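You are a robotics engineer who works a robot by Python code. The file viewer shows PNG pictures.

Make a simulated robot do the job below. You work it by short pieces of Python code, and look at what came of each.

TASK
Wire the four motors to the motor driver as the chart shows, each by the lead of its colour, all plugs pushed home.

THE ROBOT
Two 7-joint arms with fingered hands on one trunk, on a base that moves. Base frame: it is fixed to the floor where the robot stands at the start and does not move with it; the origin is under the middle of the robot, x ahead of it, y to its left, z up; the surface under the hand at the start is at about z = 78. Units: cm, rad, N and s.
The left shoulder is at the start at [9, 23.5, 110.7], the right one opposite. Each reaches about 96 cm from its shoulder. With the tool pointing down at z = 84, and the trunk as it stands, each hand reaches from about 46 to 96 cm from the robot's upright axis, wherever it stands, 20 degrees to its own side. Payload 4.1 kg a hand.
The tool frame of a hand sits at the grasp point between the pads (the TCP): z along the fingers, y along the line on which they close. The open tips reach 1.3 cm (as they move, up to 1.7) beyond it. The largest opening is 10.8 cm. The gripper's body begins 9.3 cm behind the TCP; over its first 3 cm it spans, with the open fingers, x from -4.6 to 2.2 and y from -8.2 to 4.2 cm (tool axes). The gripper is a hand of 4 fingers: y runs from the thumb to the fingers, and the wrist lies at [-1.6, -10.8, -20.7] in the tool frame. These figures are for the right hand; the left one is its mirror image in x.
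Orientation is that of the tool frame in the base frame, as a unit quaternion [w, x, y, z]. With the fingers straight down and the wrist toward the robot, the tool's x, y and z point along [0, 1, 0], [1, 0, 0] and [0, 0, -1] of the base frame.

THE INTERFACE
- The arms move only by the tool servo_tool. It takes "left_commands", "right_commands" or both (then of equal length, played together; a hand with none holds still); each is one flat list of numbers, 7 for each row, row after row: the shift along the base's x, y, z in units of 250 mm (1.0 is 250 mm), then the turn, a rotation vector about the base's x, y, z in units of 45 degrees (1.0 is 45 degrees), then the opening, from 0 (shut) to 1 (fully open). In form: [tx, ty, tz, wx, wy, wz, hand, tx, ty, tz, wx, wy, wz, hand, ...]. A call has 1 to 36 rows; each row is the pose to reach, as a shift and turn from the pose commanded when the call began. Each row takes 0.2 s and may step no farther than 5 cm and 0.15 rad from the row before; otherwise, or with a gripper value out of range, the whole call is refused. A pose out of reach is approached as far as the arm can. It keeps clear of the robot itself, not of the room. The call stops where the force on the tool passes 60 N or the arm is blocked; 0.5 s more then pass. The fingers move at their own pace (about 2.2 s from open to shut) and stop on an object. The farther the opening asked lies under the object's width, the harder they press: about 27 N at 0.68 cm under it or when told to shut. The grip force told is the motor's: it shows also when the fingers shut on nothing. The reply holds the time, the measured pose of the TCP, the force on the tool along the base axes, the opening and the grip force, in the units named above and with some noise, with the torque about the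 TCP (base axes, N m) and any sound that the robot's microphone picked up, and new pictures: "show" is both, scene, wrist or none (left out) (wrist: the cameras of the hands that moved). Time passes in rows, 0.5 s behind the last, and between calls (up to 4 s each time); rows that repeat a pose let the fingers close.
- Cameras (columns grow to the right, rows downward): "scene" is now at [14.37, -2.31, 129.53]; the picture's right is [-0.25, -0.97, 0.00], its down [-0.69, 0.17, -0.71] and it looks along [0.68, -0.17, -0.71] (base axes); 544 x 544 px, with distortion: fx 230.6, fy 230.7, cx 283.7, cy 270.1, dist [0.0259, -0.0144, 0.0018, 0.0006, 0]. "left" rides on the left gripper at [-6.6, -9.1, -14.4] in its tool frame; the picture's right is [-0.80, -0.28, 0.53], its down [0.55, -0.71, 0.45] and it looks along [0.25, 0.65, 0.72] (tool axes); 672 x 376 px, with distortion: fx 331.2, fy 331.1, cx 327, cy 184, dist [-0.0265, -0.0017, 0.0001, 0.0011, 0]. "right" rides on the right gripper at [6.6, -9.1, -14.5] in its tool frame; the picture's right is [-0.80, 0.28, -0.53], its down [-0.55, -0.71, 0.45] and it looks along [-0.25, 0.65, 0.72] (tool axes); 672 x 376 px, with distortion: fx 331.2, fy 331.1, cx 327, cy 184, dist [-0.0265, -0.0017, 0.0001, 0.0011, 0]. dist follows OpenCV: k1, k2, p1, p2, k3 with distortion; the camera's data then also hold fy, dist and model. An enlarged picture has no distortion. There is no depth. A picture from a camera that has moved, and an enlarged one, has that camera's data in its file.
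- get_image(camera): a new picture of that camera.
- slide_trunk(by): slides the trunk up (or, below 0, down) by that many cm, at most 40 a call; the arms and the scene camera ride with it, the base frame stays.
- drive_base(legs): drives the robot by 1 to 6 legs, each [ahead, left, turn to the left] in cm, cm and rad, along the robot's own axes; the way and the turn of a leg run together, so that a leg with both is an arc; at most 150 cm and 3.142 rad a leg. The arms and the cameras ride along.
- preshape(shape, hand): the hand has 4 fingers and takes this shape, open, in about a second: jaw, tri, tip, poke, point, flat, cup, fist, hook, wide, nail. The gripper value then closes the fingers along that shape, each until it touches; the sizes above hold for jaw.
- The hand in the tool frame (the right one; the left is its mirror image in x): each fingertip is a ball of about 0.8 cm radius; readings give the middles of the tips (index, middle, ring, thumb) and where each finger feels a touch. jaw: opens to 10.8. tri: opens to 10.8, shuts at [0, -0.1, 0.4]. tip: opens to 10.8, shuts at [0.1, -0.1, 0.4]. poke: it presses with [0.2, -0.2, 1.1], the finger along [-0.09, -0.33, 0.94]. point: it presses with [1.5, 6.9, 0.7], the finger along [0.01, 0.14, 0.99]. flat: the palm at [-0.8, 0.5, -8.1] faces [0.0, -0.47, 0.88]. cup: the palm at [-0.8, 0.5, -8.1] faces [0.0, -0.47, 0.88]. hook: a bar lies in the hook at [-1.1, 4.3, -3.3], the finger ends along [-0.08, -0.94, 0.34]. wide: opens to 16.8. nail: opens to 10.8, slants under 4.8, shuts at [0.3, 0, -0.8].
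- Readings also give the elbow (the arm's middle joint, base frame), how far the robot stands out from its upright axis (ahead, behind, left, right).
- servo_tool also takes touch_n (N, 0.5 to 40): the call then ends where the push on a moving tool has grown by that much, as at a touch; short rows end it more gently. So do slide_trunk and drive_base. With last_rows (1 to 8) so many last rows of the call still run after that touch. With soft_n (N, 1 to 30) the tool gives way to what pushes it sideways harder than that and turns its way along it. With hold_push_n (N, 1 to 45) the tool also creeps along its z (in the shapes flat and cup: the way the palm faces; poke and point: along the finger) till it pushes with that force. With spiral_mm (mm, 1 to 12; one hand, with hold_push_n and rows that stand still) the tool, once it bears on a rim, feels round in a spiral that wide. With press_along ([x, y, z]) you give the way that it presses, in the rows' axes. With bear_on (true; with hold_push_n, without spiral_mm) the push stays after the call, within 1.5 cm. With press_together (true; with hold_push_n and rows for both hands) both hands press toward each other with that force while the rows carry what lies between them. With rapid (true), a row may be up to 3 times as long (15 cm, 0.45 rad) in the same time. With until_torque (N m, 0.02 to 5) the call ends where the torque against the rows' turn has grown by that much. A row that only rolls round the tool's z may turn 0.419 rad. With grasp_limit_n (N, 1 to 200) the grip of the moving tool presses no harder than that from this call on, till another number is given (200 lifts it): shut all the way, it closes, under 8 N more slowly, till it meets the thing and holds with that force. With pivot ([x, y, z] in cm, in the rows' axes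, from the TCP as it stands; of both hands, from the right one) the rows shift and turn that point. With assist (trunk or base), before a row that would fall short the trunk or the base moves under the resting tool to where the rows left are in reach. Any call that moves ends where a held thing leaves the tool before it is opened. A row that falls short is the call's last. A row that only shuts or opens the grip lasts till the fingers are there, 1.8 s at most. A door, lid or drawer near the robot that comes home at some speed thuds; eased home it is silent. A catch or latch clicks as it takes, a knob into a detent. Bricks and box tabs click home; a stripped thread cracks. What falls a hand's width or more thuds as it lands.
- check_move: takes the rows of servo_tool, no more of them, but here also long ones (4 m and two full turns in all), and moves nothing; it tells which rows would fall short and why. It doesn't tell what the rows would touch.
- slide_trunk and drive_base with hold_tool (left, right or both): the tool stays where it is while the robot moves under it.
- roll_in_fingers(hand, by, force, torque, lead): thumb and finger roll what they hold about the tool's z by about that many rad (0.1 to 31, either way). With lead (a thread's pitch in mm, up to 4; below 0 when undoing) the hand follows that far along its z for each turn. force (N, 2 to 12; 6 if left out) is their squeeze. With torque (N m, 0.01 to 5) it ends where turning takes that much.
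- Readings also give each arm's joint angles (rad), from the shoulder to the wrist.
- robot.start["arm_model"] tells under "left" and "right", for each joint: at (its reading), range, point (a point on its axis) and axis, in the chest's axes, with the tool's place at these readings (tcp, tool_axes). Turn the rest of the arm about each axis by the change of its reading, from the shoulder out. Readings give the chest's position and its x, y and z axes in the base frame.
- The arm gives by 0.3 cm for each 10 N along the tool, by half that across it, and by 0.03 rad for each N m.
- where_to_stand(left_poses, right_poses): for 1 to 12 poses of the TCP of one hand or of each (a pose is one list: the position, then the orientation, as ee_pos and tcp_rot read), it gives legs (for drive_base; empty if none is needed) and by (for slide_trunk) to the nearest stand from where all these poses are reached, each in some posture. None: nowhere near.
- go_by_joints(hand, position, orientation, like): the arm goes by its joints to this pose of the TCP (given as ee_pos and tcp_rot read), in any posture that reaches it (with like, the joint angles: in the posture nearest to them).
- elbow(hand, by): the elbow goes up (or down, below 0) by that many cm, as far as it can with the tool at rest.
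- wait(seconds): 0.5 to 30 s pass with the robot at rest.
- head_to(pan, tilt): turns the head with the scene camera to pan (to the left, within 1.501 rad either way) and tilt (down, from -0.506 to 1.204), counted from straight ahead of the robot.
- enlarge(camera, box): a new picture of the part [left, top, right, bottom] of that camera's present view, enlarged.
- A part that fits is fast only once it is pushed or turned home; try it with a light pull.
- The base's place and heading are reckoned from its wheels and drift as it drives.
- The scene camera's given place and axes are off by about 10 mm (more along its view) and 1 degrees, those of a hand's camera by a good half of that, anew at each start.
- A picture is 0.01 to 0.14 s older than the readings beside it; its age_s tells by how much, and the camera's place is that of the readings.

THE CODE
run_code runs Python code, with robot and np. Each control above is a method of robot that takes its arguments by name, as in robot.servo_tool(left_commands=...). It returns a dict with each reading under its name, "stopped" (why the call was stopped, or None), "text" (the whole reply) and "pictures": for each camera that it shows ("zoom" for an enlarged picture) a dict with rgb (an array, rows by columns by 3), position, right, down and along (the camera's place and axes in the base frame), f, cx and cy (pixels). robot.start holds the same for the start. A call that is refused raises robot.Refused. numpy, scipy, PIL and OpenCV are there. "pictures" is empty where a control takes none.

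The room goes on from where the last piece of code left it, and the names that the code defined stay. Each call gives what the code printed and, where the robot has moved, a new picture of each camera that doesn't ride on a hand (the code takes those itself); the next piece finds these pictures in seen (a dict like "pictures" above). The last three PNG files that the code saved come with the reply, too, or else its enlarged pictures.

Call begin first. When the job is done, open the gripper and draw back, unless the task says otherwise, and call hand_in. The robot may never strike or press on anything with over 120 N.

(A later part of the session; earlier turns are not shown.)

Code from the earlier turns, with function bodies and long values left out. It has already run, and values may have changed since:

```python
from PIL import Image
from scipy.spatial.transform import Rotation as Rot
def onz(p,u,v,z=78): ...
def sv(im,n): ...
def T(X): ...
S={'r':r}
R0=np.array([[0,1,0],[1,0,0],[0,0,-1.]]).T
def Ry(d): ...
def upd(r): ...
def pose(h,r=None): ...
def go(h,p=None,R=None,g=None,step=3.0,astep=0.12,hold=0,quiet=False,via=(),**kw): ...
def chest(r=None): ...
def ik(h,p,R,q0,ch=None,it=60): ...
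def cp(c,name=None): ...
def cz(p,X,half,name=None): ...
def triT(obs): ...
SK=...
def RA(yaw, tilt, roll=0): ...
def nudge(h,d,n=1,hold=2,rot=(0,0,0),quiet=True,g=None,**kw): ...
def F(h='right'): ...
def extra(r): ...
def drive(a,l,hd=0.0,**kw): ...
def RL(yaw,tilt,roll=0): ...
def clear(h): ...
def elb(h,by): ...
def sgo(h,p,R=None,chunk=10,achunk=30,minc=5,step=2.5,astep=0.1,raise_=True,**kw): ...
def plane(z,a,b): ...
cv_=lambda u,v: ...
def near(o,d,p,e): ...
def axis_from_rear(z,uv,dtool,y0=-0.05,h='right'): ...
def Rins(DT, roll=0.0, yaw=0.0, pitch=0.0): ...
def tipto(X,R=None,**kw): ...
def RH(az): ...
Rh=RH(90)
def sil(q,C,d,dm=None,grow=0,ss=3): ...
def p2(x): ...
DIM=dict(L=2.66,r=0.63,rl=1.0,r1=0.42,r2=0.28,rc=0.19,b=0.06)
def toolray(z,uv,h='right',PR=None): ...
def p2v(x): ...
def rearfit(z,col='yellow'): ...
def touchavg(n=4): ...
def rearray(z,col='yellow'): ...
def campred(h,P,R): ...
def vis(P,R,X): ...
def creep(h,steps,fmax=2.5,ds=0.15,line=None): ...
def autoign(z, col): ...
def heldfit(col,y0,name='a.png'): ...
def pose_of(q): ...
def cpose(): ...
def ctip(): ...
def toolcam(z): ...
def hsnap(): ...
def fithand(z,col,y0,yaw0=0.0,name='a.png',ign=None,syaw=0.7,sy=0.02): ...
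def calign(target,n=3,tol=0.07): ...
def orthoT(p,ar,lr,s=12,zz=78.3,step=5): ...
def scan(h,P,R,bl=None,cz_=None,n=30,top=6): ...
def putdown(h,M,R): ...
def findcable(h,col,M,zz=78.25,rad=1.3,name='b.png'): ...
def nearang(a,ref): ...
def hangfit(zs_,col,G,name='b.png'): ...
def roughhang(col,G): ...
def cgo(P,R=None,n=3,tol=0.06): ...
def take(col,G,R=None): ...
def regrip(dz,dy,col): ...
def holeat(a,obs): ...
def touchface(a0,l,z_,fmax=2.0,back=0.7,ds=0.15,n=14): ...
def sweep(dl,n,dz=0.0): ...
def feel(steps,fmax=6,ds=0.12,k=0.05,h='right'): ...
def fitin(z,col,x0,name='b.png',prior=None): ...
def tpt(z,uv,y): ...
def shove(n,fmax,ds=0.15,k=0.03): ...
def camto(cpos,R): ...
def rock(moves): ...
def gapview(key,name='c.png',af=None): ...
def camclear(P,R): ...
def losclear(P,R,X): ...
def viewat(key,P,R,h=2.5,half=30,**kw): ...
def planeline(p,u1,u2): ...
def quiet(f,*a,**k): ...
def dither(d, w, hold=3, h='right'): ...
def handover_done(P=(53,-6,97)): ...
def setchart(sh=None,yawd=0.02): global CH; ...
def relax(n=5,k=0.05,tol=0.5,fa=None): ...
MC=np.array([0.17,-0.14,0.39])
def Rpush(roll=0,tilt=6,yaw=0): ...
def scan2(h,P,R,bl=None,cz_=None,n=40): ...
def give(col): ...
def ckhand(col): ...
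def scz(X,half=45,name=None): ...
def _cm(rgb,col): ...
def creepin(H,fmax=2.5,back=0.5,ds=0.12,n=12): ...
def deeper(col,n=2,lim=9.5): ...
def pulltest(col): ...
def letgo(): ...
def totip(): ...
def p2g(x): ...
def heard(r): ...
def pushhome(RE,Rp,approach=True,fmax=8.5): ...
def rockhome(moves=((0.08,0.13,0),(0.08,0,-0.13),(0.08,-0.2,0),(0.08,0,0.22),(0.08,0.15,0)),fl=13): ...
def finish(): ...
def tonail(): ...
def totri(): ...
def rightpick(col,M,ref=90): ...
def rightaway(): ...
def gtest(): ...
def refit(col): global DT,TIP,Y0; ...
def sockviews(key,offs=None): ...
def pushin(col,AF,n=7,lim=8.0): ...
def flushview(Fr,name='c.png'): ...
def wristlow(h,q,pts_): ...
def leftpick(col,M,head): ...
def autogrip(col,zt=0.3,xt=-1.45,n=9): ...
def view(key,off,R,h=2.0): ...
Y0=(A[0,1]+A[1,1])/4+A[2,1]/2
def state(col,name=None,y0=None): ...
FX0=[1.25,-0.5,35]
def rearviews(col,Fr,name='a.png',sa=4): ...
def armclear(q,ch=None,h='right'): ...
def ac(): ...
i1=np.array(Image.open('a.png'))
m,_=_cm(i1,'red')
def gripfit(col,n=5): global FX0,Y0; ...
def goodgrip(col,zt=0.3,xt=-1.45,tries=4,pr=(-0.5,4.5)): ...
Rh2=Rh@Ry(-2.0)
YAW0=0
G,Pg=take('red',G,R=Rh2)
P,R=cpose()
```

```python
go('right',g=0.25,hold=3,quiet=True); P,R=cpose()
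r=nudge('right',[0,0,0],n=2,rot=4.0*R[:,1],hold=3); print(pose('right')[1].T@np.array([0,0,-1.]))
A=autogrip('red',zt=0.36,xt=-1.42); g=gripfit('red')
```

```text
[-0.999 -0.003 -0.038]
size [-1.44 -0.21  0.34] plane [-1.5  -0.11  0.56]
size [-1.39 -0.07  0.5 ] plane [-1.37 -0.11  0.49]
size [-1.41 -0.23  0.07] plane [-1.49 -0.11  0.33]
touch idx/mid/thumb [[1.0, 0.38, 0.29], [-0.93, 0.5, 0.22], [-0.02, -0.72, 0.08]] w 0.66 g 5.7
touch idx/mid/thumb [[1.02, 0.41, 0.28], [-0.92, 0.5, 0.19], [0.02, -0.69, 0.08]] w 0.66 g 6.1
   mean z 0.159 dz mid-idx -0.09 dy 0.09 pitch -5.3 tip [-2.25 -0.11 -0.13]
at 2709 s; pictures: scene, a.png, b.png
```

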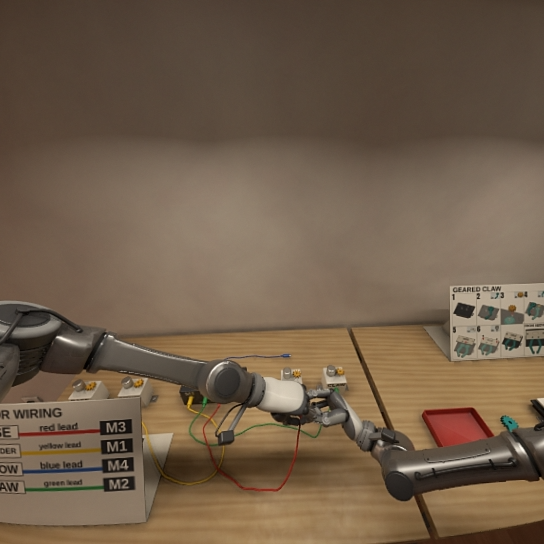

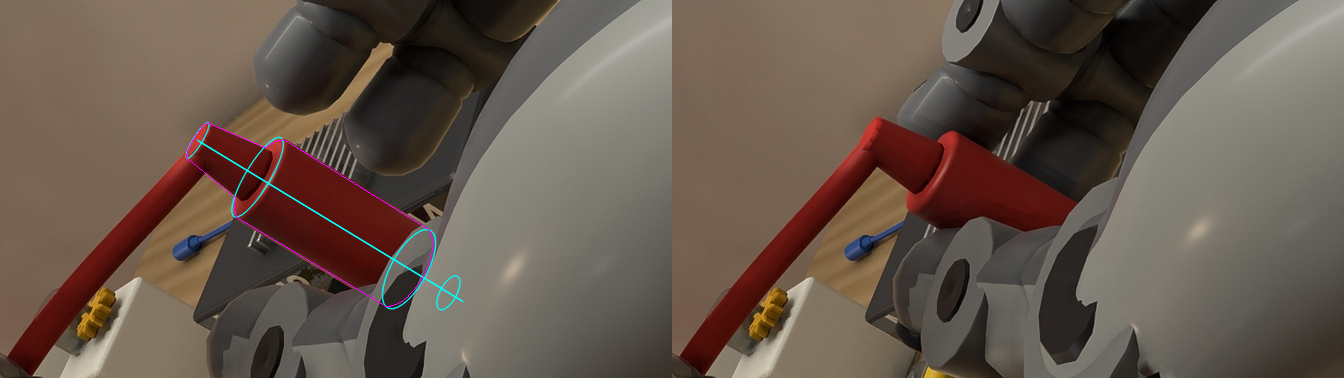

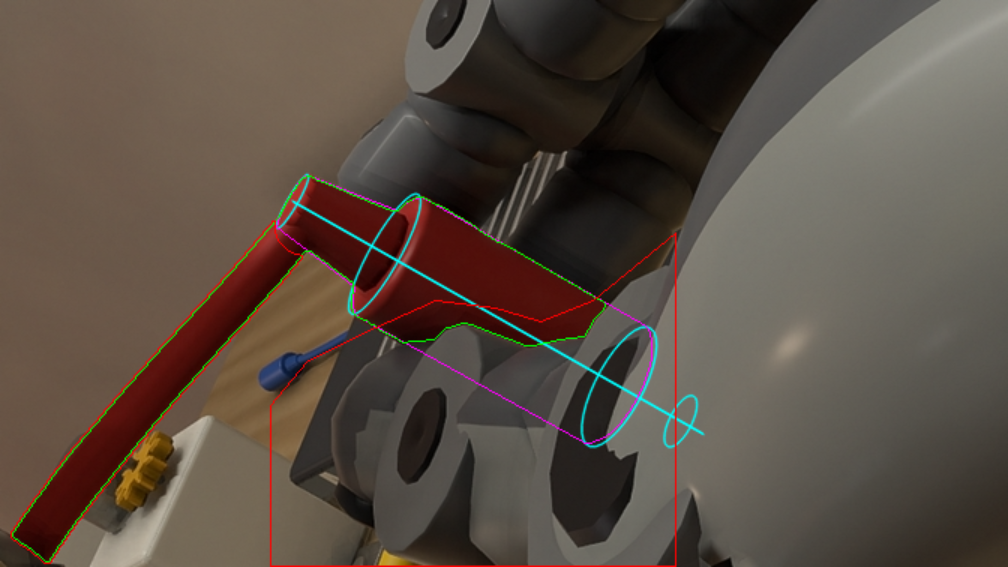

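```python
g=goodgrip('red',zt=0.5,xt=-1.45,tries=4,pr=(0.5,4.5))
```

```text
touch idx/mid/thumb [[1.01, 0.39, 0.32], [-1.0, 0.51, 0.19], [0.01, -0.81, 0.11]] w 0.71 g 6.3
   mean z 0.18 dz mid-idx -0.14 dy 0.13 pitch -6.7 tip [-2.12 -0.18 -0.22]
next zt 0.65
touch idx/mid/thumb [[0.98, 0.38, 0.32], [-1.02, 0.48, 0.29], [-0.02, -0.84, 0.3]] w 0.82 g 6.2
   mean z 0.303 dz mid-idx -0.03 dy 0.09 pitch -5.6 tip [-2.28 -0.21  0.07]
next zt 0.67
touch idx/mid/thumb [[0.99, 0.37, 0.43], [-0.98, 0.51, 0.33], [-0.0, -0.82, 0.3]] w 0.72 g 5.9
   mean z 0.338 dz mid-idx -0.09 dy 0.13 pitch -5.6 tip [-2.22 -0.19  0.14]
next zt 0.66
touch idx/mid/thumb [[0.98, 0.51, 0.51], [-0.99, 0.6, 0.48], [0.07, -0.78, 0.39]] w 0.72 g 6.1
   mean z 0.443 dz mid-idx -0.03 dy 0.09 pitch -3.7 tip [-2.43 -0.1   0.48]
next zt 0.53
at 2778 s; pictures: scene, a.png, b.png
```

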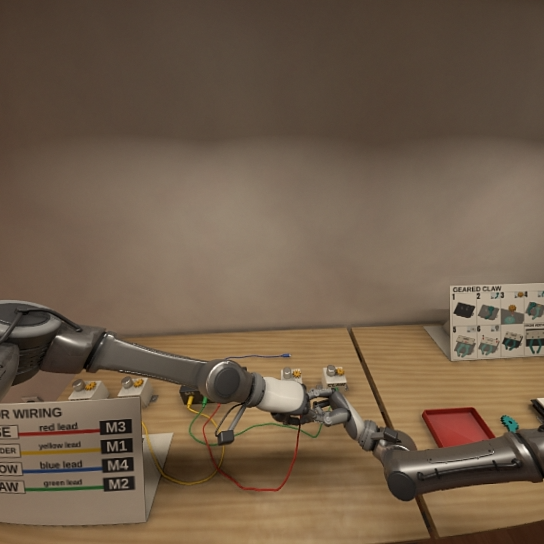

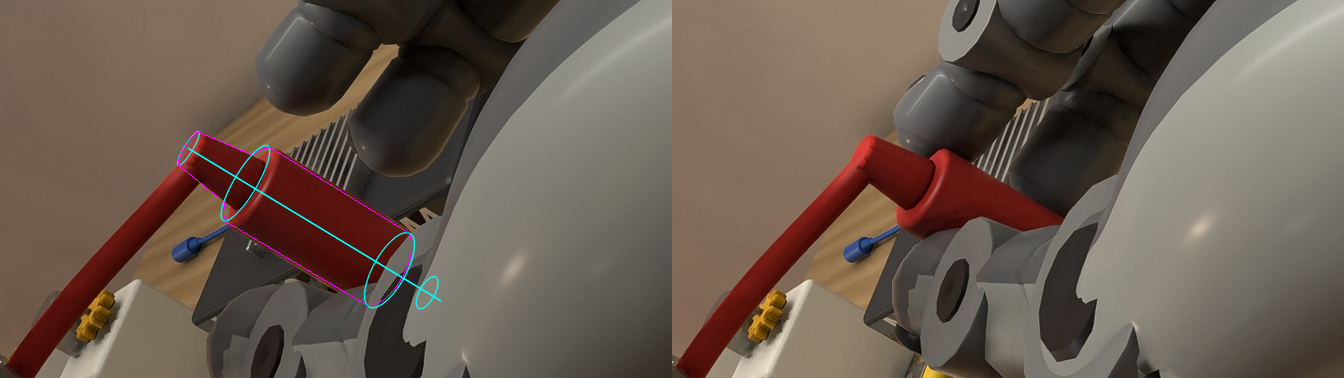

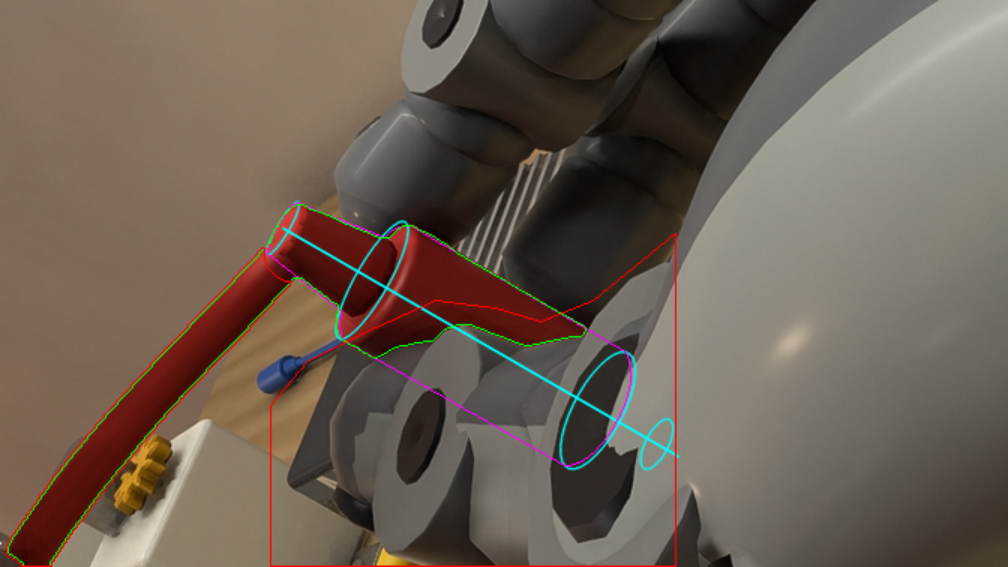

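```python
def gripfit(col,n=6):
    global FX0,Y0,YAW0
    A=touchavg(n)
    if np.isnan(A).any(): return None
    FX0=[1.4,0.35,0]; Y0=(A[0,1]+A[1,1])/4+A[2,1]/2; z=hsnap()
    yi=A[0,1]-0.63*np.sqrt(max(0.2,1-((A[0,2]-0.45)/0.8)**2)); ym=A[1,1]-0.63*np.sqrt(max(0.2,1-((A[1,2]-0.45)/0.8)**2))
    YAW0=float(np.degrees((ym-yi)/1.93))*0.8
    Tp,D=quiet(fithand,z,col,Y0,yaw0=YAW0,name='b.png'); m=(A[0,2]+A[1,2])/4+A[2,2]/2; pit=np.degrees(np.arcsin(D[2]))
    print('   mean z',round(m,3),'dz',round(A[1,2]-A[0,2],2),'yaw',round(YAW0,1),'pitch',round(pit,1),'tip',Tp.round(2)); return m,pit,A,Tp,D
def goodgrip(col,zt=0.3,xt=-1.45,tries=4,pr=(0,5)):
    for i in range(tries):
        A=quiet(autogrip,col,zt=zt,xt=xt)
        if A is None: print('far off'); return None
        g=gripfit(col)
        if g is None: print('missed'); return None
        m,pit=g[:2]
        if 0.27<m<0.38 and pr[0]<pit<pr[1] and abs(YAW0)<3.2:
            go('right',g=0.0,hold=5,grasp_limit_n=10,quiet=True); upd(robot.wait(seconds=2)); g=gripfit(col)
            go('right',g=0.0,hold=2,grasp_limit_n=6,quiet=True)
            if g and pr[0]-1<g[1]<pr[1]+1.5: print('ok zt',zt); return g
        if i==tries-1: break
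        zt+=np.clip((0.325-m)*1.0,-0.15,0.15)
        go('right',g=0.25,hold=3,quiet=True)
        if abs(YAW0)>2.5:
            dy=float(np.clip(-YAW0*0.035,-0.2,0.2)); zt+=1.5*dy; P,R=cpose(); dither(R@np.array([0,dy,0]),R@np.array([0,0,-0.3])); print('dy',round(dy,2))
        print('next zt',round(zt,2))
    return None
go('right',g=0.25,hold=3,quiet=True); P,R=cpose()
r=nudge('right',R@np.array([0,-0.08,0.1]),n=2,rot=-4.0*R[:,1],hold=3); print(pose('right')[1].T@np.array([0,0,-1.]))
g=goodgrip('red',zt=0.46,xt=-1.45,tries=4)
```

```text
[-1.    -0.     0.029]
touch idx/mid/thumb [[0.97, 0.52, 0.41], [-0.9, 0.62, 0.4], [0.05, -0.71, 0.38]] w 0.57 g 5.5
   mean z 0.393 dz -0.01 yaw 2.3 pitch 4.4 tip [-2.32  0.02  0.65]
next zt 0.39
touch idx/mid/thumb [[0.99, 0.53, 0.29], [-1.0, 0.63, 0.39], [0.07, -0.7, 0.4]] w 0.65 g 5.4
   mean z 0.372 dz 0.1 yaw 2.1 pitch 2.2 tip [-2.33  0.03  0.52]
touch idx/mid/thumb [[0.92, 0.61, 0.31], [-0.94, 0.68, 0.4], [0.11, -0.68, 0.29]] w 0.63 g 9.8
   mean z 0.324 dz 0.09 yaw 1.4 pitch 2.6 tip [-2.3   0.04  0.51]
ok zt 0.39208333333333334
at 2819 s; pictures: scene, a.png, b.png
```

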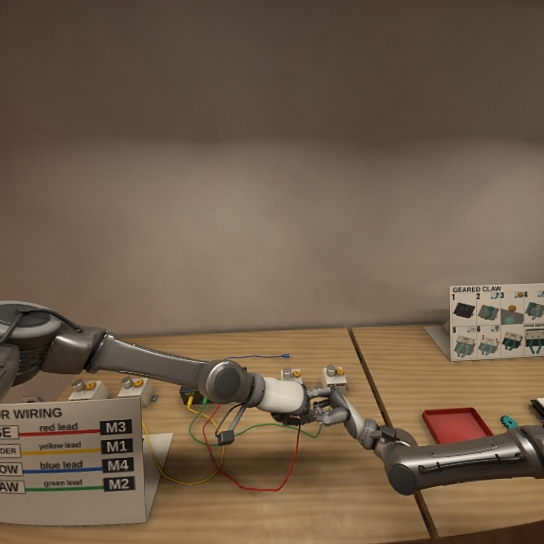

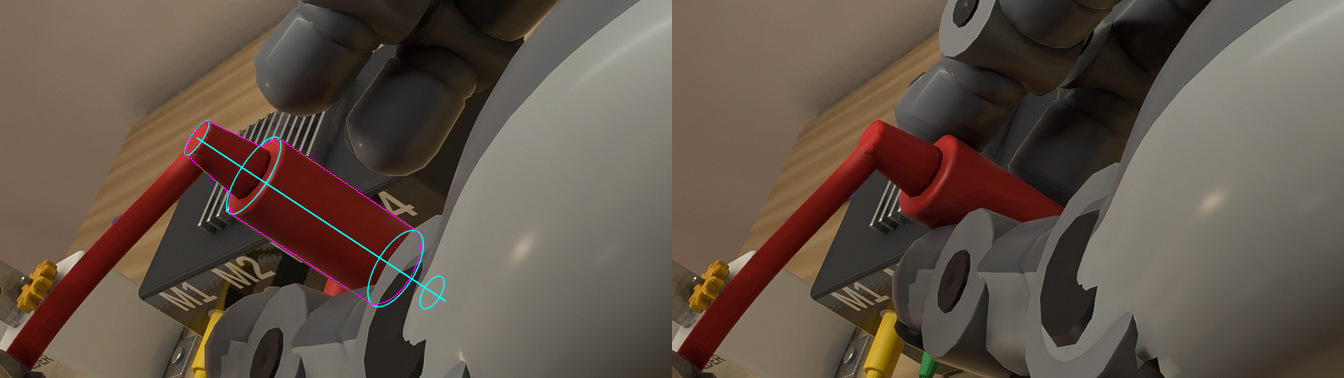

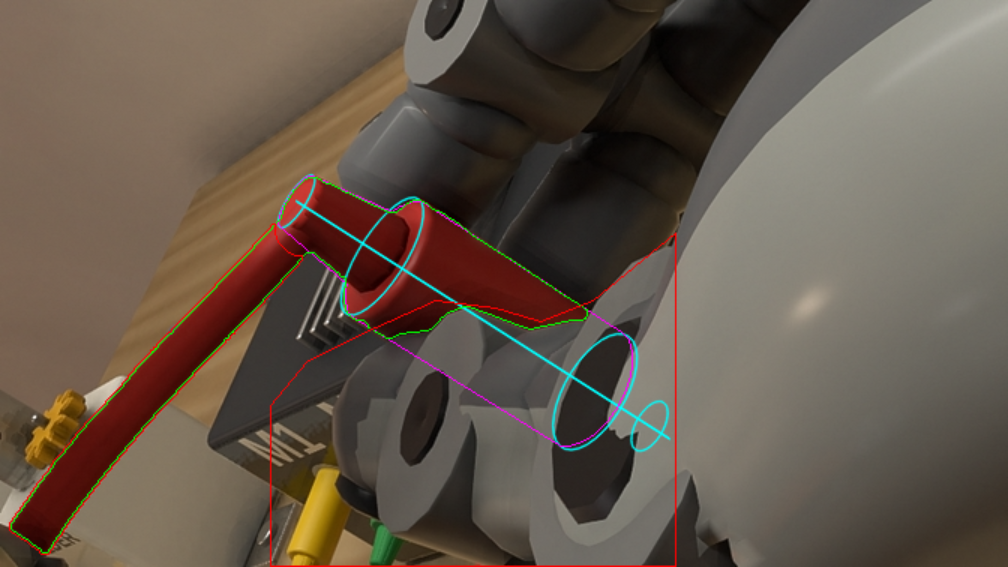

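```python
handover_done(P=(56,-6,105)); A=touchavg(1)
r=drive(0,50,0.004)
r=upd(robot.slide_trunk(by=-9)); print(chest()[0],pose('right')[0],clear('left'),clear('right')); A=touchavg(1)
X=SK['BASE'].copy()
o3,i3=viewat('BASE',[57.8,X[1]-14,99],RA(75,0,0)); ac()
o1,i1=viewat('BASE',[57.4,X[1]+1.8,100],RA(60,0,0)); ac()
print(triT([o1,o3])); print([T(onz(*o,82.4)).round(2) for o in (o1,o3)])
sv(np.hstack([i1,i3]),'a.png'); cp('left','b.png'); cp('right','c.png'); A=touchavg(1)
```

```text
left [ 51.95  42.65 125.99] [-49.7  -0.    0.1] elb [ 16.  66. 150.] q [ 1.82  1.71 -1.92  1.82 -0.86  0.81  2.42] {'upper': 47.3, 'fore': 34.6, 'cam': 35.9, 'hand': 25.0} []
right [ 56.14  -6.2  104.97] [90.  0.  0.] elb [ 39. -34. 148.] q [ 1.77  0.94 -2.4   1.75  0.09  0.44  1.19] {'upper': 68.6, 'fore': 50.6, 'cam': 52.7, 'hand': 39.8} []
touch idx/mid/thumb [[0.92, 0.48, 0.44], [-0.99, 0.62, 0.47], [0.08, -0.7, 0.42]] w 0.48 g 6.1
stopped: None t 2834.8
  left P [ 53.72  85.47 125.98] ypr [-49.4  -0.1  -0. ] F [-0.  -0.1 -0.6] Tq [-0.01 -0.02 -0.01] w 2.4 g 0.1 elb [ 18. 109. 151.]
  right P [ 58.39  36.82 104.95] ypr [90.2  0.   0.1] F [ 0.4 -0.1 -0.5] Tq [ 0.    0.02 -0.02] w 0.48 g 6.3 elb [ 42.   8. 148.]
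  >> right_touch: [[0.84, 0.51, 0.4], [-0.98, 0.56, 0.41], -, [0.11, -0.65, 0.45]]
base [-0.17  50.098  0.011]
[  0.386  50.014 126.98 ] [58.258 36.692 96.07 ] {'upper': 41.1, 'fore': 28.3, 'cam': 28.0, 'hand': 17.1} {'upper': 35.2, 'fore': 12.1, 'cam': 10.1, 'hand': 6.1}
touch idx/mid/thumb [[1.02, 0.57, 0.42], [-1.05, 0.55, 0.41], [0.1, -0.56, 0.41]] w 0.48 g 6.3
right [57.73 52.16 98.87] [75.3 -0.1  0. ] elb [ 45.  18. 142.] q [ 1.87  0.7  -2.28  1.86  0.28  0.05  1.48] {'upper': 32.3, 'fore': 9.4, 'cam': 7.9, 'hand': 5.8} []
  hole [61.25  65.326 83.012]
   arm {'hous': 7.3, 'tube': 9.0, 'fore': 25.6, 'upper': 32.3, 'cam': 7.9} a6 [0.28 0.75 0.6 ]
right [57.36 67.9  99.96] [60.2  0.   0. ] elb [ 45.  32. 142.] q [ 1.98  0.35 -2.19  1.76  0.57 -0.23  1.72] {'upper': 29.8, 'fore': 9.0, 'cam': 9.5, 'hand': 4.9} []
  hole [61.25  65.668 83.121]
   arm {'hous': 7.0, 'tube': 8.8, 'fore': 25.8, 'upper': 29.7, 'cam': 9.4} a6 [0.26 0.76 0.6 ]
(array([61.515, 65.713, 82.455]), array([0.04, 0.04]))
[array([61.58, 65.72, 82.4 ]), array([61.5 , 65.74, 82.4 ])]
touch idx/mid/thumb [[0.92, 0.52, 0.36], [-1.06, 0.65, 0.4], [0.18, -0.69, 0.4]] w 0.47 g 5.9
at 2854 s; pictures: scene, a.png, b.png, c.png
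```

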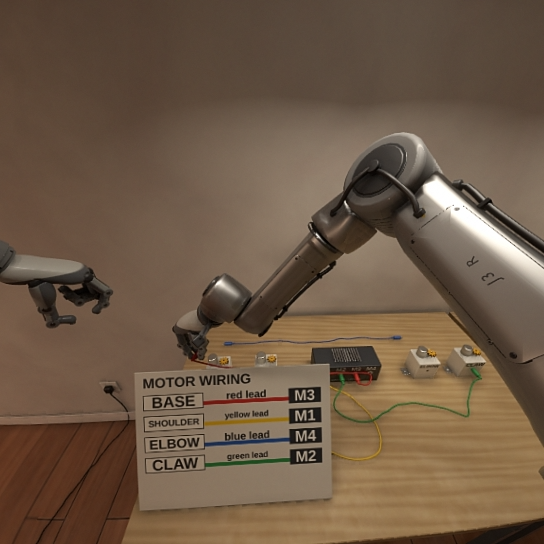

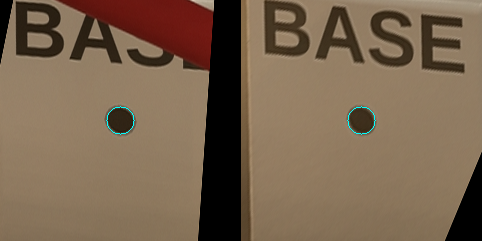

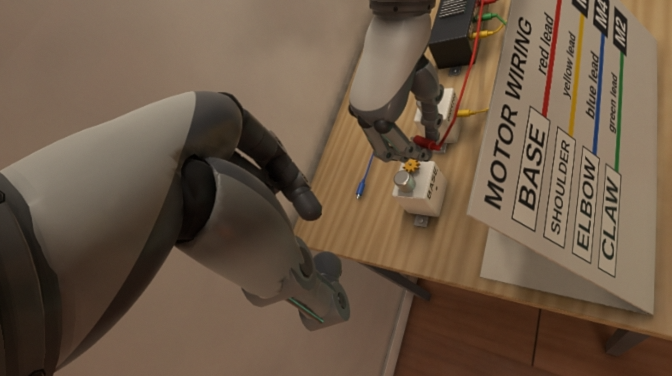

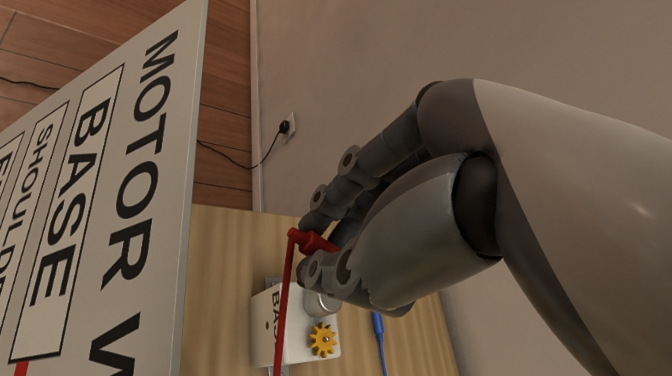

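```python
H=np.array([61.53,65.72,82.44]); SK['BASE']=H.copy(); setchart(np.array([61.1,50.8,82.4]),yawd=0.028)
r=sgo('left',[57,91.5,106],RL(-85,0,25),chunk=15,touch_n=5)
r=sgo('right',[61.8,H[1],93.5],Rpush(5,2,-1.6),touch_n=4,step=1.5,minc=-5,raise_=False); cl=ac()
g=gripfit('red',4); TIP,DT=g[3],g[4]; Ri=Rins(DT,roll=6,yaw=-1.6); print(Rot.from_matrix(Ri@R0.T).as_euler('ZYX',degrees=True).round(1))
q=ik('right',H+[-1,0,0]-Ri@TIP,Ri,S['r']['right_joint angles']); print(q.round(2),armclear(q))
```

```text
left [ 57.06  91.46 106.21] [-85.2 -25.1  -0. ] elb [ 25. 108. 133.] q [ 1.25  1.47 -1.81  1.32 -0.04  1.28  1.07] {'upper': 36.0, 'fore': 26.3, 'cam': 25.9, 'hand': 13.8} []
right [61.68 65.76 93.59] [87.7 -5.  -2.1] elb [ 48.  29. 133.] q [ 1.71  0.36 -2.18  1.4   0.28  0.24  1.4 ] {'upper': 21.3, 'fore': 7.5, 'cam': 3.1, 'hand': 8.0} []
   arm {'hous': 6.8, 'tube': 8.5, 'fore': 18.1, 'upper': 21.3, 'cam': 3.1} a6 [0.18 0.72 0.67]
touch idx/mid/thumb [[0.92, 0.49, 0.42], [-1.02, 0.61, 0.4], [0.08, -0.7, 0.4]] w 0.51 g 5.9
   mean z 0.407 dz -0.03 yaw 2.8 pitch 4.5 tip [-2.3   0.04  0.61]
[85.6 -6.  -4.2]
[ 1.44  0.33 -2.08  1.38  0.21  0.04  1.26] ({'hous': 3.8, 'tube': 1.5, 'fore': 7.1, 'upper': 12.0, 'cam': 1.6}, array([0.316, 0.671, 0.671]))
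at 2867 s; pictures: scene, b.png
```

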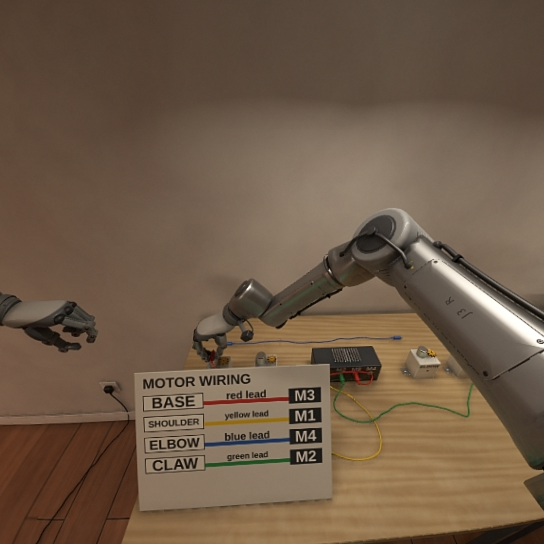

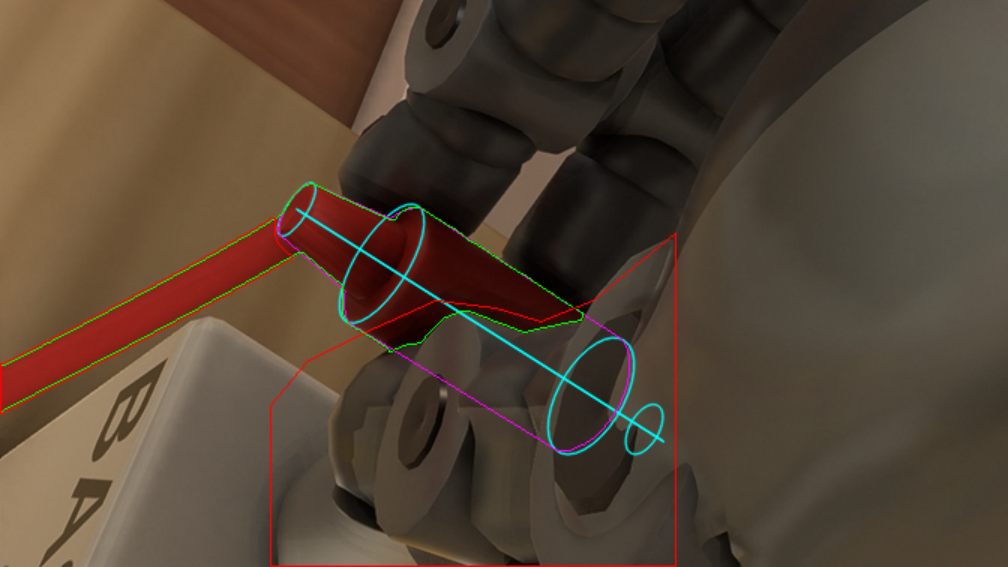

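```python
YAW0=2.0; TIP,DT=fithand(hsnap(),'red',Y0,yaw0=YAW0,name=None); Ri=Rins(DT,roll=6,yaw=-1.6)
elb('right',-2.5); ac()
q=ik('right',H+[-1,0,0]-Ri@TIP,Ri,S['r']['right_joint angles']); print(q.round(2),armclear(q))
Rd=Rpush(6,1,-3)
r=sgo('right',[59.4,H[1],88.3],Rd,touch_n=3,step=0.8,minc=-5,raise_=False); cl=ac()
if min(cl['tube'],cl['hous'])>2.5 and not r['stopped']:
    r=sgo('right',[58.5,H[1],86.3],Rd,touch_n=2.5,step=0.5,minc=-5,raise_=False); cl=ac()
p=cp('left'); cz(p,[53,52,98],100,'a.png')
```

```text
fit [ 1.418 -0.074  0.43   2.101  3.537] err 2.4 tip [-2.312  0.011  0.573]
elbow [ 48.  27. 130.] [ 1.65  0.39 -2.08  1.31 -0.12  0.32  1.71] {'upper': 19.4, 'fore': 7.7, 'cam': 3.2, 'hand': 8.1} []
   arm {'hous': 9.7, 'tube': 10.5, 'fore': 16.5, 'upper': 19.4, 'cam': 3.2} a6 [-0.14  0.74  0.66]
[ 1.42  0.33 -2.05  1.28 -0.17  0.14  1.61] ({'hous': 3.8, 'tube': 3.0, 'fore': 6.2, 'upper': 11.2, 'cam': 1.8}, array([-0.031,  0.734,  0.678]))
right [59.54 65.69 88.44] [86.7 -6.  -1. ] elb [ 48.  26. 126.] q [ 1.54  0.37 -2.05  1.33 -0.13  0.23  1.67] {'upper': 15.8, 'fore': 3.2, 'cam': 0.4, 'hand': 6.1} []
   arm {'hous': 6.4, 'tube': 6.5, 'fore': 11.7, 'upper': 15.8, 'cam': 0.4} a6 [-0.07  0.73  0.68]
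right [58.34 65.62 86.3 ] [86.8 -6.1 -0.8] elb [ 47.  27. 124.] q [ 1.5   0.36 -2.05  1.33 -0.14  0.2   1.65] {'upper': 14.2, 'fore': 1.3, 'cam': 0.6, 'hand': 4.9} []
   arm {'hous': 5.0, 'tube': 4.9, 'fore': 9.6, 'upper': 14.2, 'cam': 0.6} a6 [-0.05  0.73  0.68]
at 2872 s; pictures: scene, a.png
```

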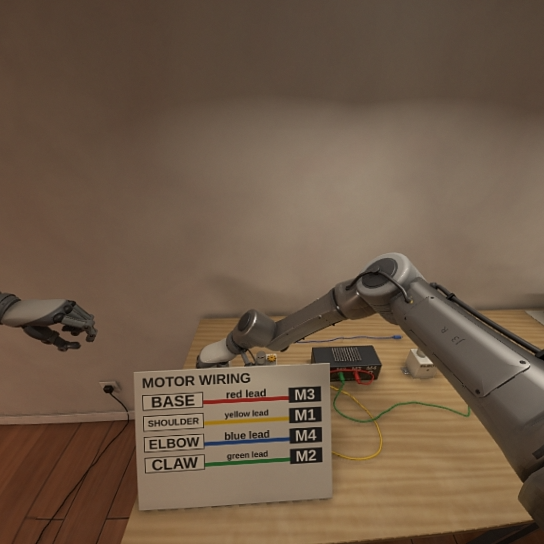

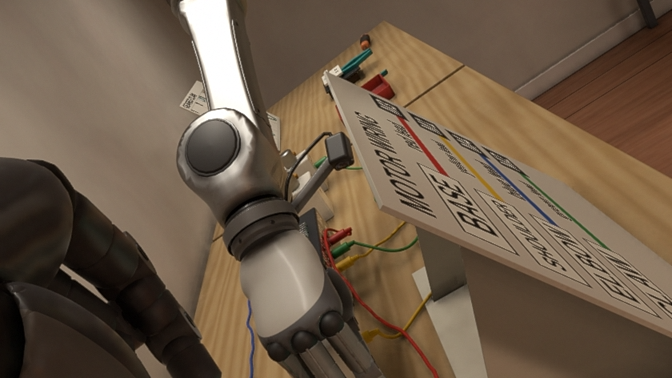

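```python
r=go('right',H+[-1.0,0,1.2]-Ri@TIP,Ri,step=0.5,astep=0.03,touch_n=2.5,quiet=True)
r=go('right',H+[-1.0,0,0]-Ri@TIP,Ri,step=0.3,touch_n=2.5,hold=1); ac()
go('right',g=0.0,hold=2,grasp_limit_n=9,quiet=True)
g=gripfit('red',6); YAW0=0.5*(YAW0+2.0); TIP,DT=fithand(hsnap(),'red',Y0,yaw0=YAW0,name=None); Ri=Rins(DT,roll=6,yaw=-1.6)
creepin(H,fmax=1.8); st=state('red',name='a.png'); ac()
p=cp('left'); cz(p,H,16,'c.png')
```

```text
stopped: None t 2875.7
  right P [58.21 65.74 82.67] ypr [86.5 -5.8 -3.2] F [0.2 0.7 0. ] Tq [-0.02 -0.03  0.01] w 0.41 g 5.8 elb [ 47.  27. 122.]
  >> right_touch: [[0.93, 0.5, 0.42], [-0.92, 0.68, 0.44], -, [0.1, -0.68, 0.44]]
  >> right joints allow a turn about the tool's z of: [3.142, -1.222]
   arm {'hous': 3.6, 'tube': 3.0, 'fore': 6.5, 'upper': 11.5, 'cam': 1.5} a6 [-0.03  0.74  0.68]
touch idx/mid/thumb [[0.9, 0.51, 0.39], [-0.9, 0.7, 0.42], [0.09, -0.69, 0.39]] w 0.5 g 9.0
   mean z 0.398 dz 0.03 yaw 4.5 pitch 7.8 tip [-2.24  0.13  0.69]
fit [ 1.384 -0.044  0.384  3.252  5.819] err 2.6 tip [-2.268  0.086  0.615]
tip [60.904 65.413 82.476]
[61.01 65.46 82.42] [-0.  -0.2 -0.1] None []
[61.28 65.52 82.49] [ 0.   0.2 -0.3] None []
[61.29 65.72 82.4 ] [ 0.2  0.2 -0.4] None []
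[61.38 65.78 82.42] [-0.   0.3 -0. ] None []
[61.45 65.66 82.38] [-0.6  0.4 -0.2] None []
[61.51 65.64 82.52] [-2.2 -0.5 -0.3] None []
tip [61.47 65.64 82.56] yaw/pitch [-1.3  0.4] tooltip [-2.23  0.09  0.57] F [-2.2 -0.5 -0.3] g 9.1 [0.29, 0.42, None, 0.29] []
   arm {'hous': 3.5, 'tube': 2.8, 'fore': 6.2, 'upper': 11.5, 'cam': 1.9} a6 [-0.03  0.73  0.68]
at 2890 s; pictures: scene, b.png, a.png, c.png
```

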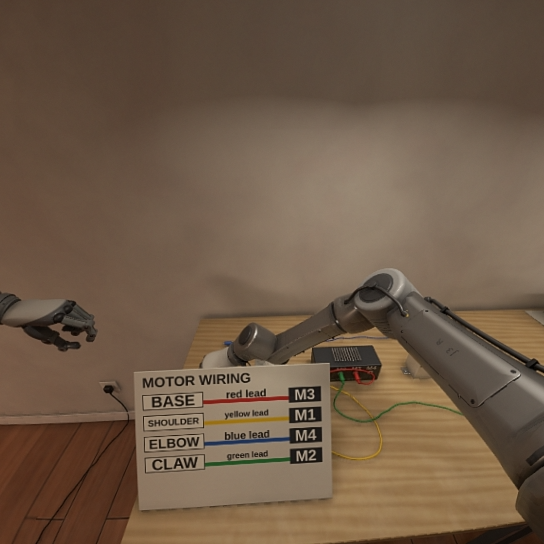

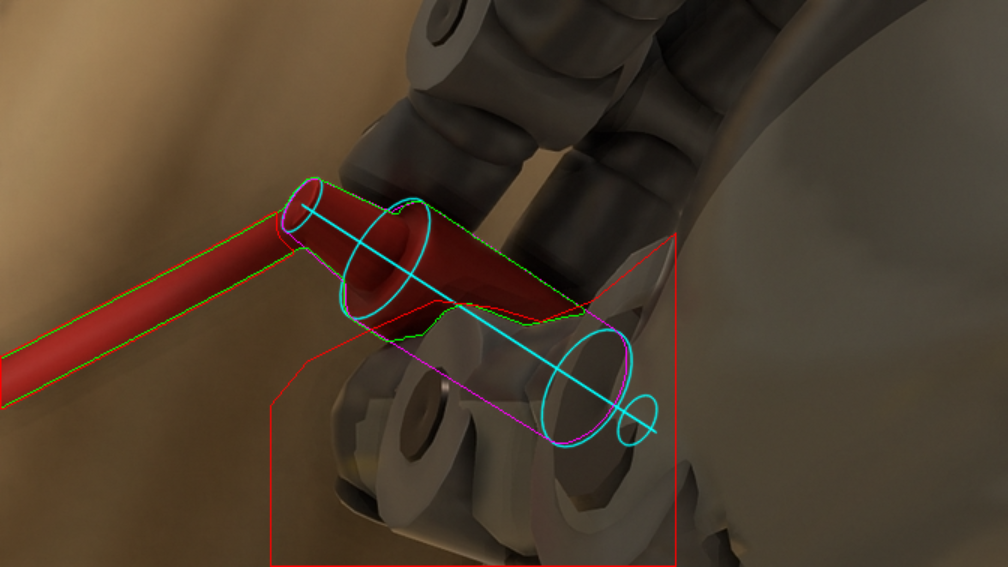

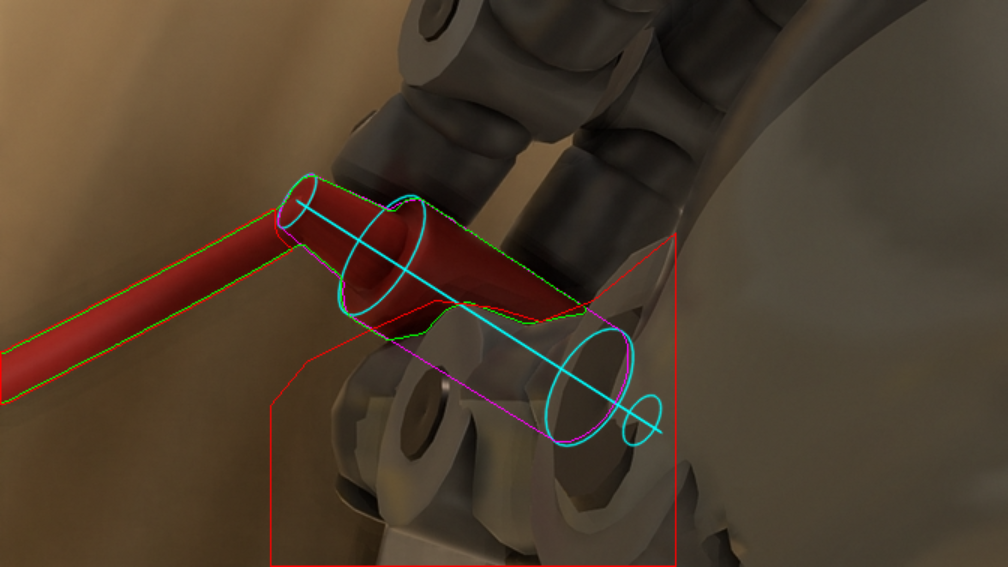

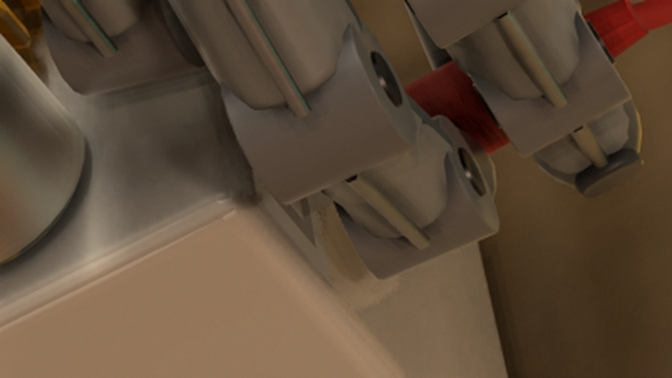

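```python
def probe(col,moves):
    for m in moves:
        r=nudge('right',m,hold=4); print(np.array(m),end=' '); st=state(col,name='a.png')
        if st is None or np.linalg.norm(F())>5: break
probe('red',[[0,0,-0.12],[0,0.12,0],[0,0,0.12]])
```

```text
[ 0.    0.   -0.12] tip [61.57 65.63 82.46] yaw/pitch [-1.2  1.2] tooltip [-2.22  0.1   0.52] F [-2.2 -0.1  0.6] g 8.8 [0.27, 0.37, None, 0.36] []
[0.   0.12 0.  ] tip [61.58 65.73 82.37] yaw/pitch [-1.6  0.1] tooltip [-2.24  0.08  0.62] F [-1.5 -0.7  0.5] g 9.2 [0.45, 0.38, None, 0.25] []
[0.   0.   0.12] tip [61.6  65.79 82.41] yaw/pitch [-1.3 -1.8] tooltip [-2.24  0.08  0.72] F [-1.1 -0.8 -0.2] g 9.0 [0.39, 0.38, None, 0.36] []
at 2894 s; pictures: scene, a.png
```

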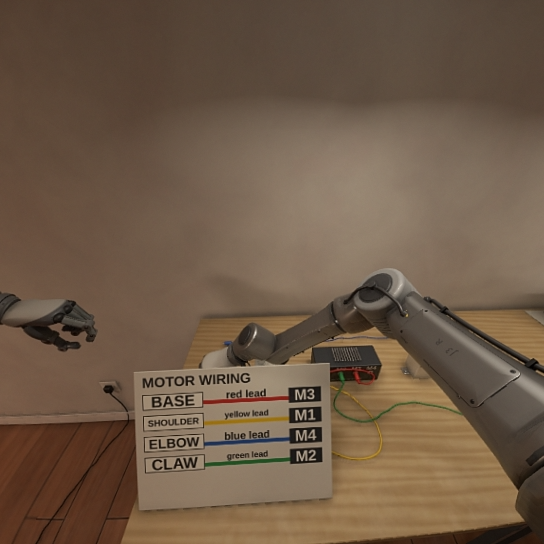

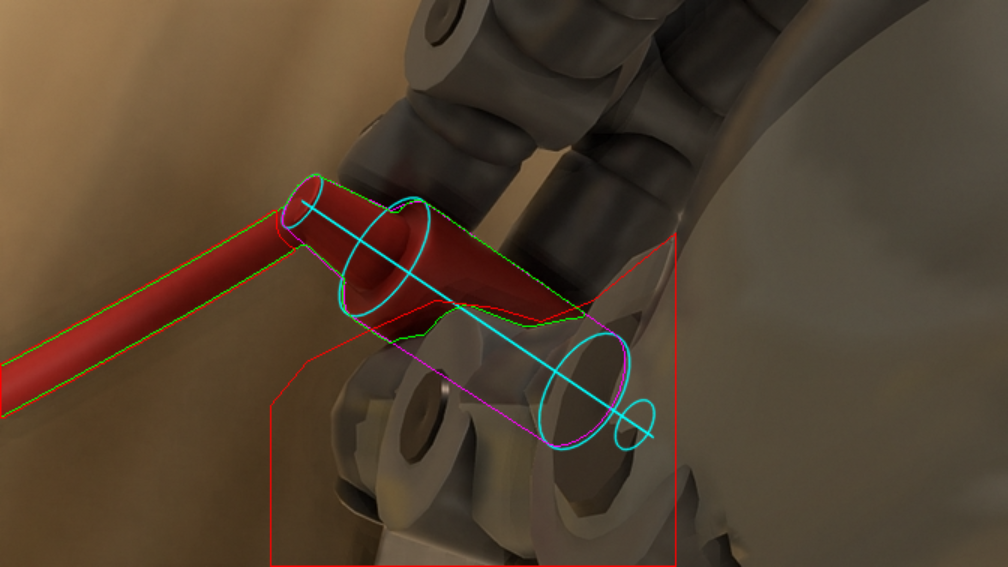

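```python
def pushin2(col,AF,n=9,lim=8.3,yawt=-1.6):
    st=state(col)
    for i in range(n):
        pit=np.degrees(np.arcsin(st[1][2])); f=F()
        r=nudge('right',[0.11,np.clip(0.05*f[1],-0.08,0.08) if abs(f[1])>0.5 else 0,np.clip(0.015*pit+0.02*f[2],-0.07,0.07)],hold=3); st=state(col,name='a.png')
        if st is None or -F()[0]>lim or abs(np.degrees(np.arcsin(st[1][2])))>6: break
        if -F()[0]>5 and st[0][0]<AF+0.13: print('not entering'); break
    return st
st=pushin2('red',61.47); ac()
```

```text
tip [61.6  65.78 82.42] yaw/pitch [-1.4 -1.6] tooltip [-2.25  0.08  0.71] F [-1.1 -0.8 -0.2] g 9.0 [0.39, 0.38, None, 0.36] []
tip [61.6  65.86 82.45] yaw/pitch [-1.6  0.3] tooltip [-2.23  0.08  0.61] F [-2.4 -0.6  0.4] g 8.8 [0.43, 0.33, None, 0.34] []
tip [61.64 65.64 82.58] yaw/pitch [-1.4 -0.2] tooltip [-2.21  0.08  0.6 ] F [-4.   0.8  0.7] g 8.4 [0.37, 0.36, None, 0.38] []
tip [61.85 65.74 82.45] yaw/pitch [-1.2 -1.1] tooltip [-2.21  0.08  0.65] F [-4.5 -0.1  0.1] g 9.4 [0.33, 0.38, None, 0.4] []
tip [61.78 65.74 82.46] yaw/pitch [-1.  -2.2] tooltip [-2.19  0.09  0.7 ] F [-5.8 -0.4  0.5] g 9.0 [0.35, 0.44, None, 0.32] []
tip [61.84 65.81 82.41] yaw/pitch [-1.4 -0.7] tooltip [-2.19  0.07  0.67] F [-6.3 -0.8  0.1] g 8.2 [0.38, 0.48, None, 0.47] []
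tip [61.85 65.79 82.4 ] yaw/pitch [-1.1 -0.7] tooltip [-2.16  0.08  0.63] F [-8.  -0.4  0.3] g 8.3 [0.34, 0.43, None, 0.37] []
tip [61.85 65.79 82.38] yaw/pitch [-0.1 -1.7] tooltip [-2.15  0.11  0.66] F [-8.5  0.1  0.6] g 8.9 [0.25, 0.45, None, 0.4] []
   arm {'hous': 4.1, 'tube': 3.1, 'fore': 6.2, 'upper': 11.1, 'cam': 2.4} a6 [-0.02  0.73  0.68]
at 2903 s; pictures: scene, a.png
```

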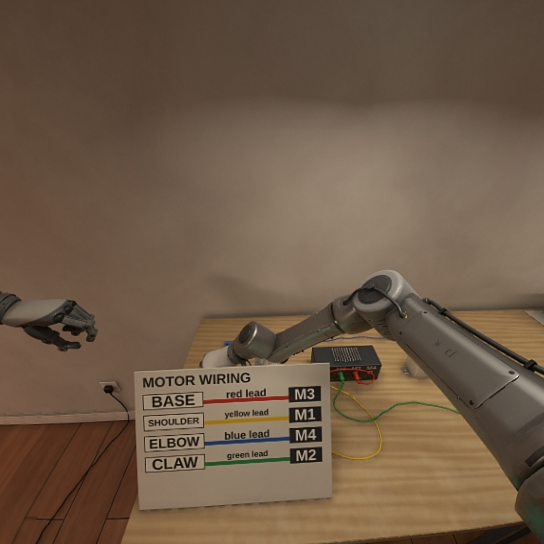

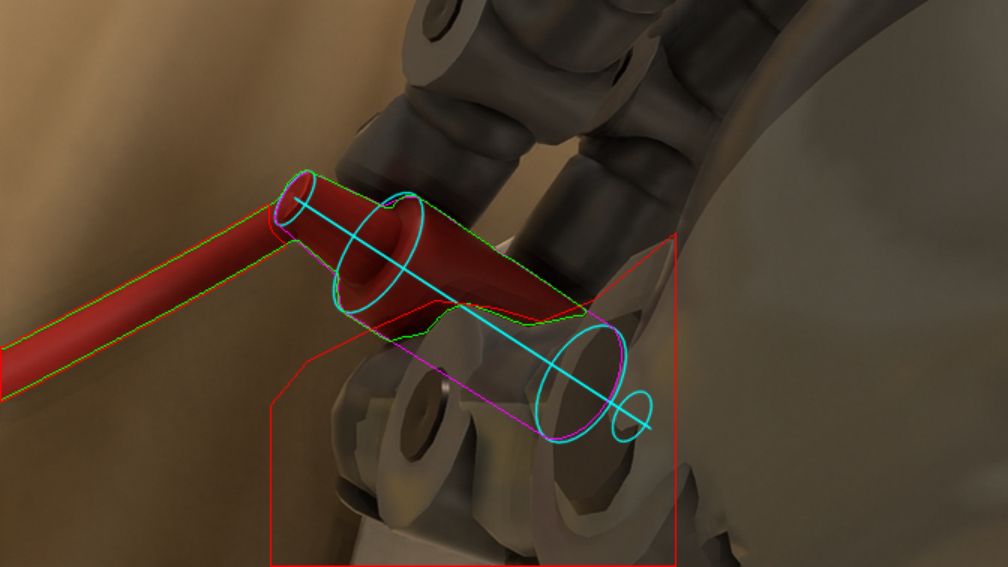

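```python
import inspect
upd(robot.wait(seconds=0.5)); print(ctip().round(2),F().round(1))
st=state('red',name='a.png')
print(MC,DIM)
```

```text
[61.98 65.74 82.44] [-8.   0.3  1.1]
tip [61.88 65.73 82.46] yaw/pitch [-1.5  0.4] tooltip [-2.17  0.07  0.58] F [-8.   0.3  1.1] g 9.3 [0.28, 0.42, None, 0.47] []
[ 0.17 -0.14  0.39] {'L': 2.66, 'r': 0.63, 'rl': 1.0, 'r1': 0.42, 'r2': 0.28, 'rc': 0.19, 'b': 0.06}
at 2904 s; pictures: scene, a.png
```

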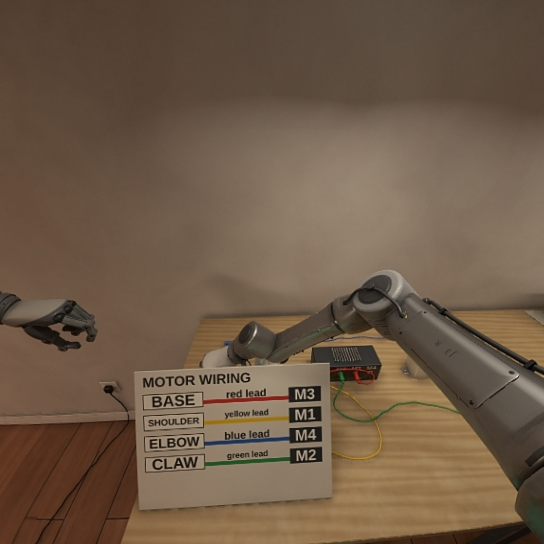

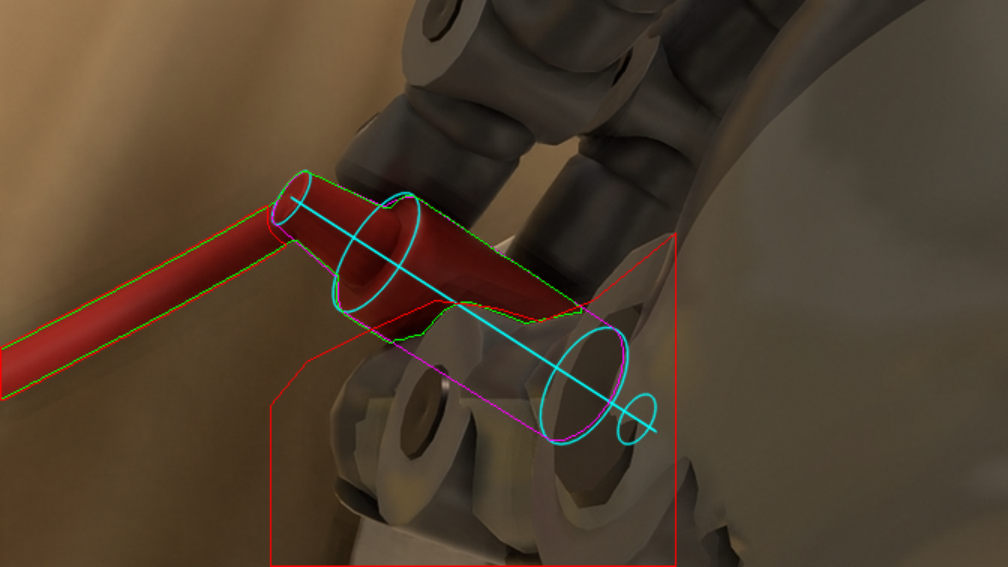

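```python
deeper('red',n=2)
st=pulltest('red'); ac()
```

```text
[62.13 65.87 82.54] [-9.9 -0.5  0.5] 0.56 9.3 [0.27, 0.38, None, 0.29] []
tip [62.02 65.89 82.49] yaw/pitch [-1. -1.] tooltip [-2.15  0.08  0.66] F [-9.9 -0.5  0.5] g 9.3 [0.27, 0.38, None, 0.29] []
[62.14 65.88 82.53] [-9.8 -0.3  0.6]
[62.12 65.84 82.55] [-7.   0.3  0.3]
[61.9  65.81 82.43] [-4.7  1.3  0.2]
[61.88 65.79 82.45] [-2.7  1.6  0.3]
[61.99 65.59 82.56] [ 1.6  1.8 -0.3]
tip [61.97 65.61 82.58] yaw/pitch [-0.8  0.5] tooltip [-2.25  0.11  0.6 ] F [ 1.6  1.8 -0.3] g 8.8 [0.28, 0.45, None, 0.45] []
   arm {'hous': 3.8, 'tube': 3.0, 'fore': 6.3, 'upper': 11.4, 'cam': 2.2} a6 [-0.03  0.73  0.68]
at 2912 s; pictures: scene, a.png
```

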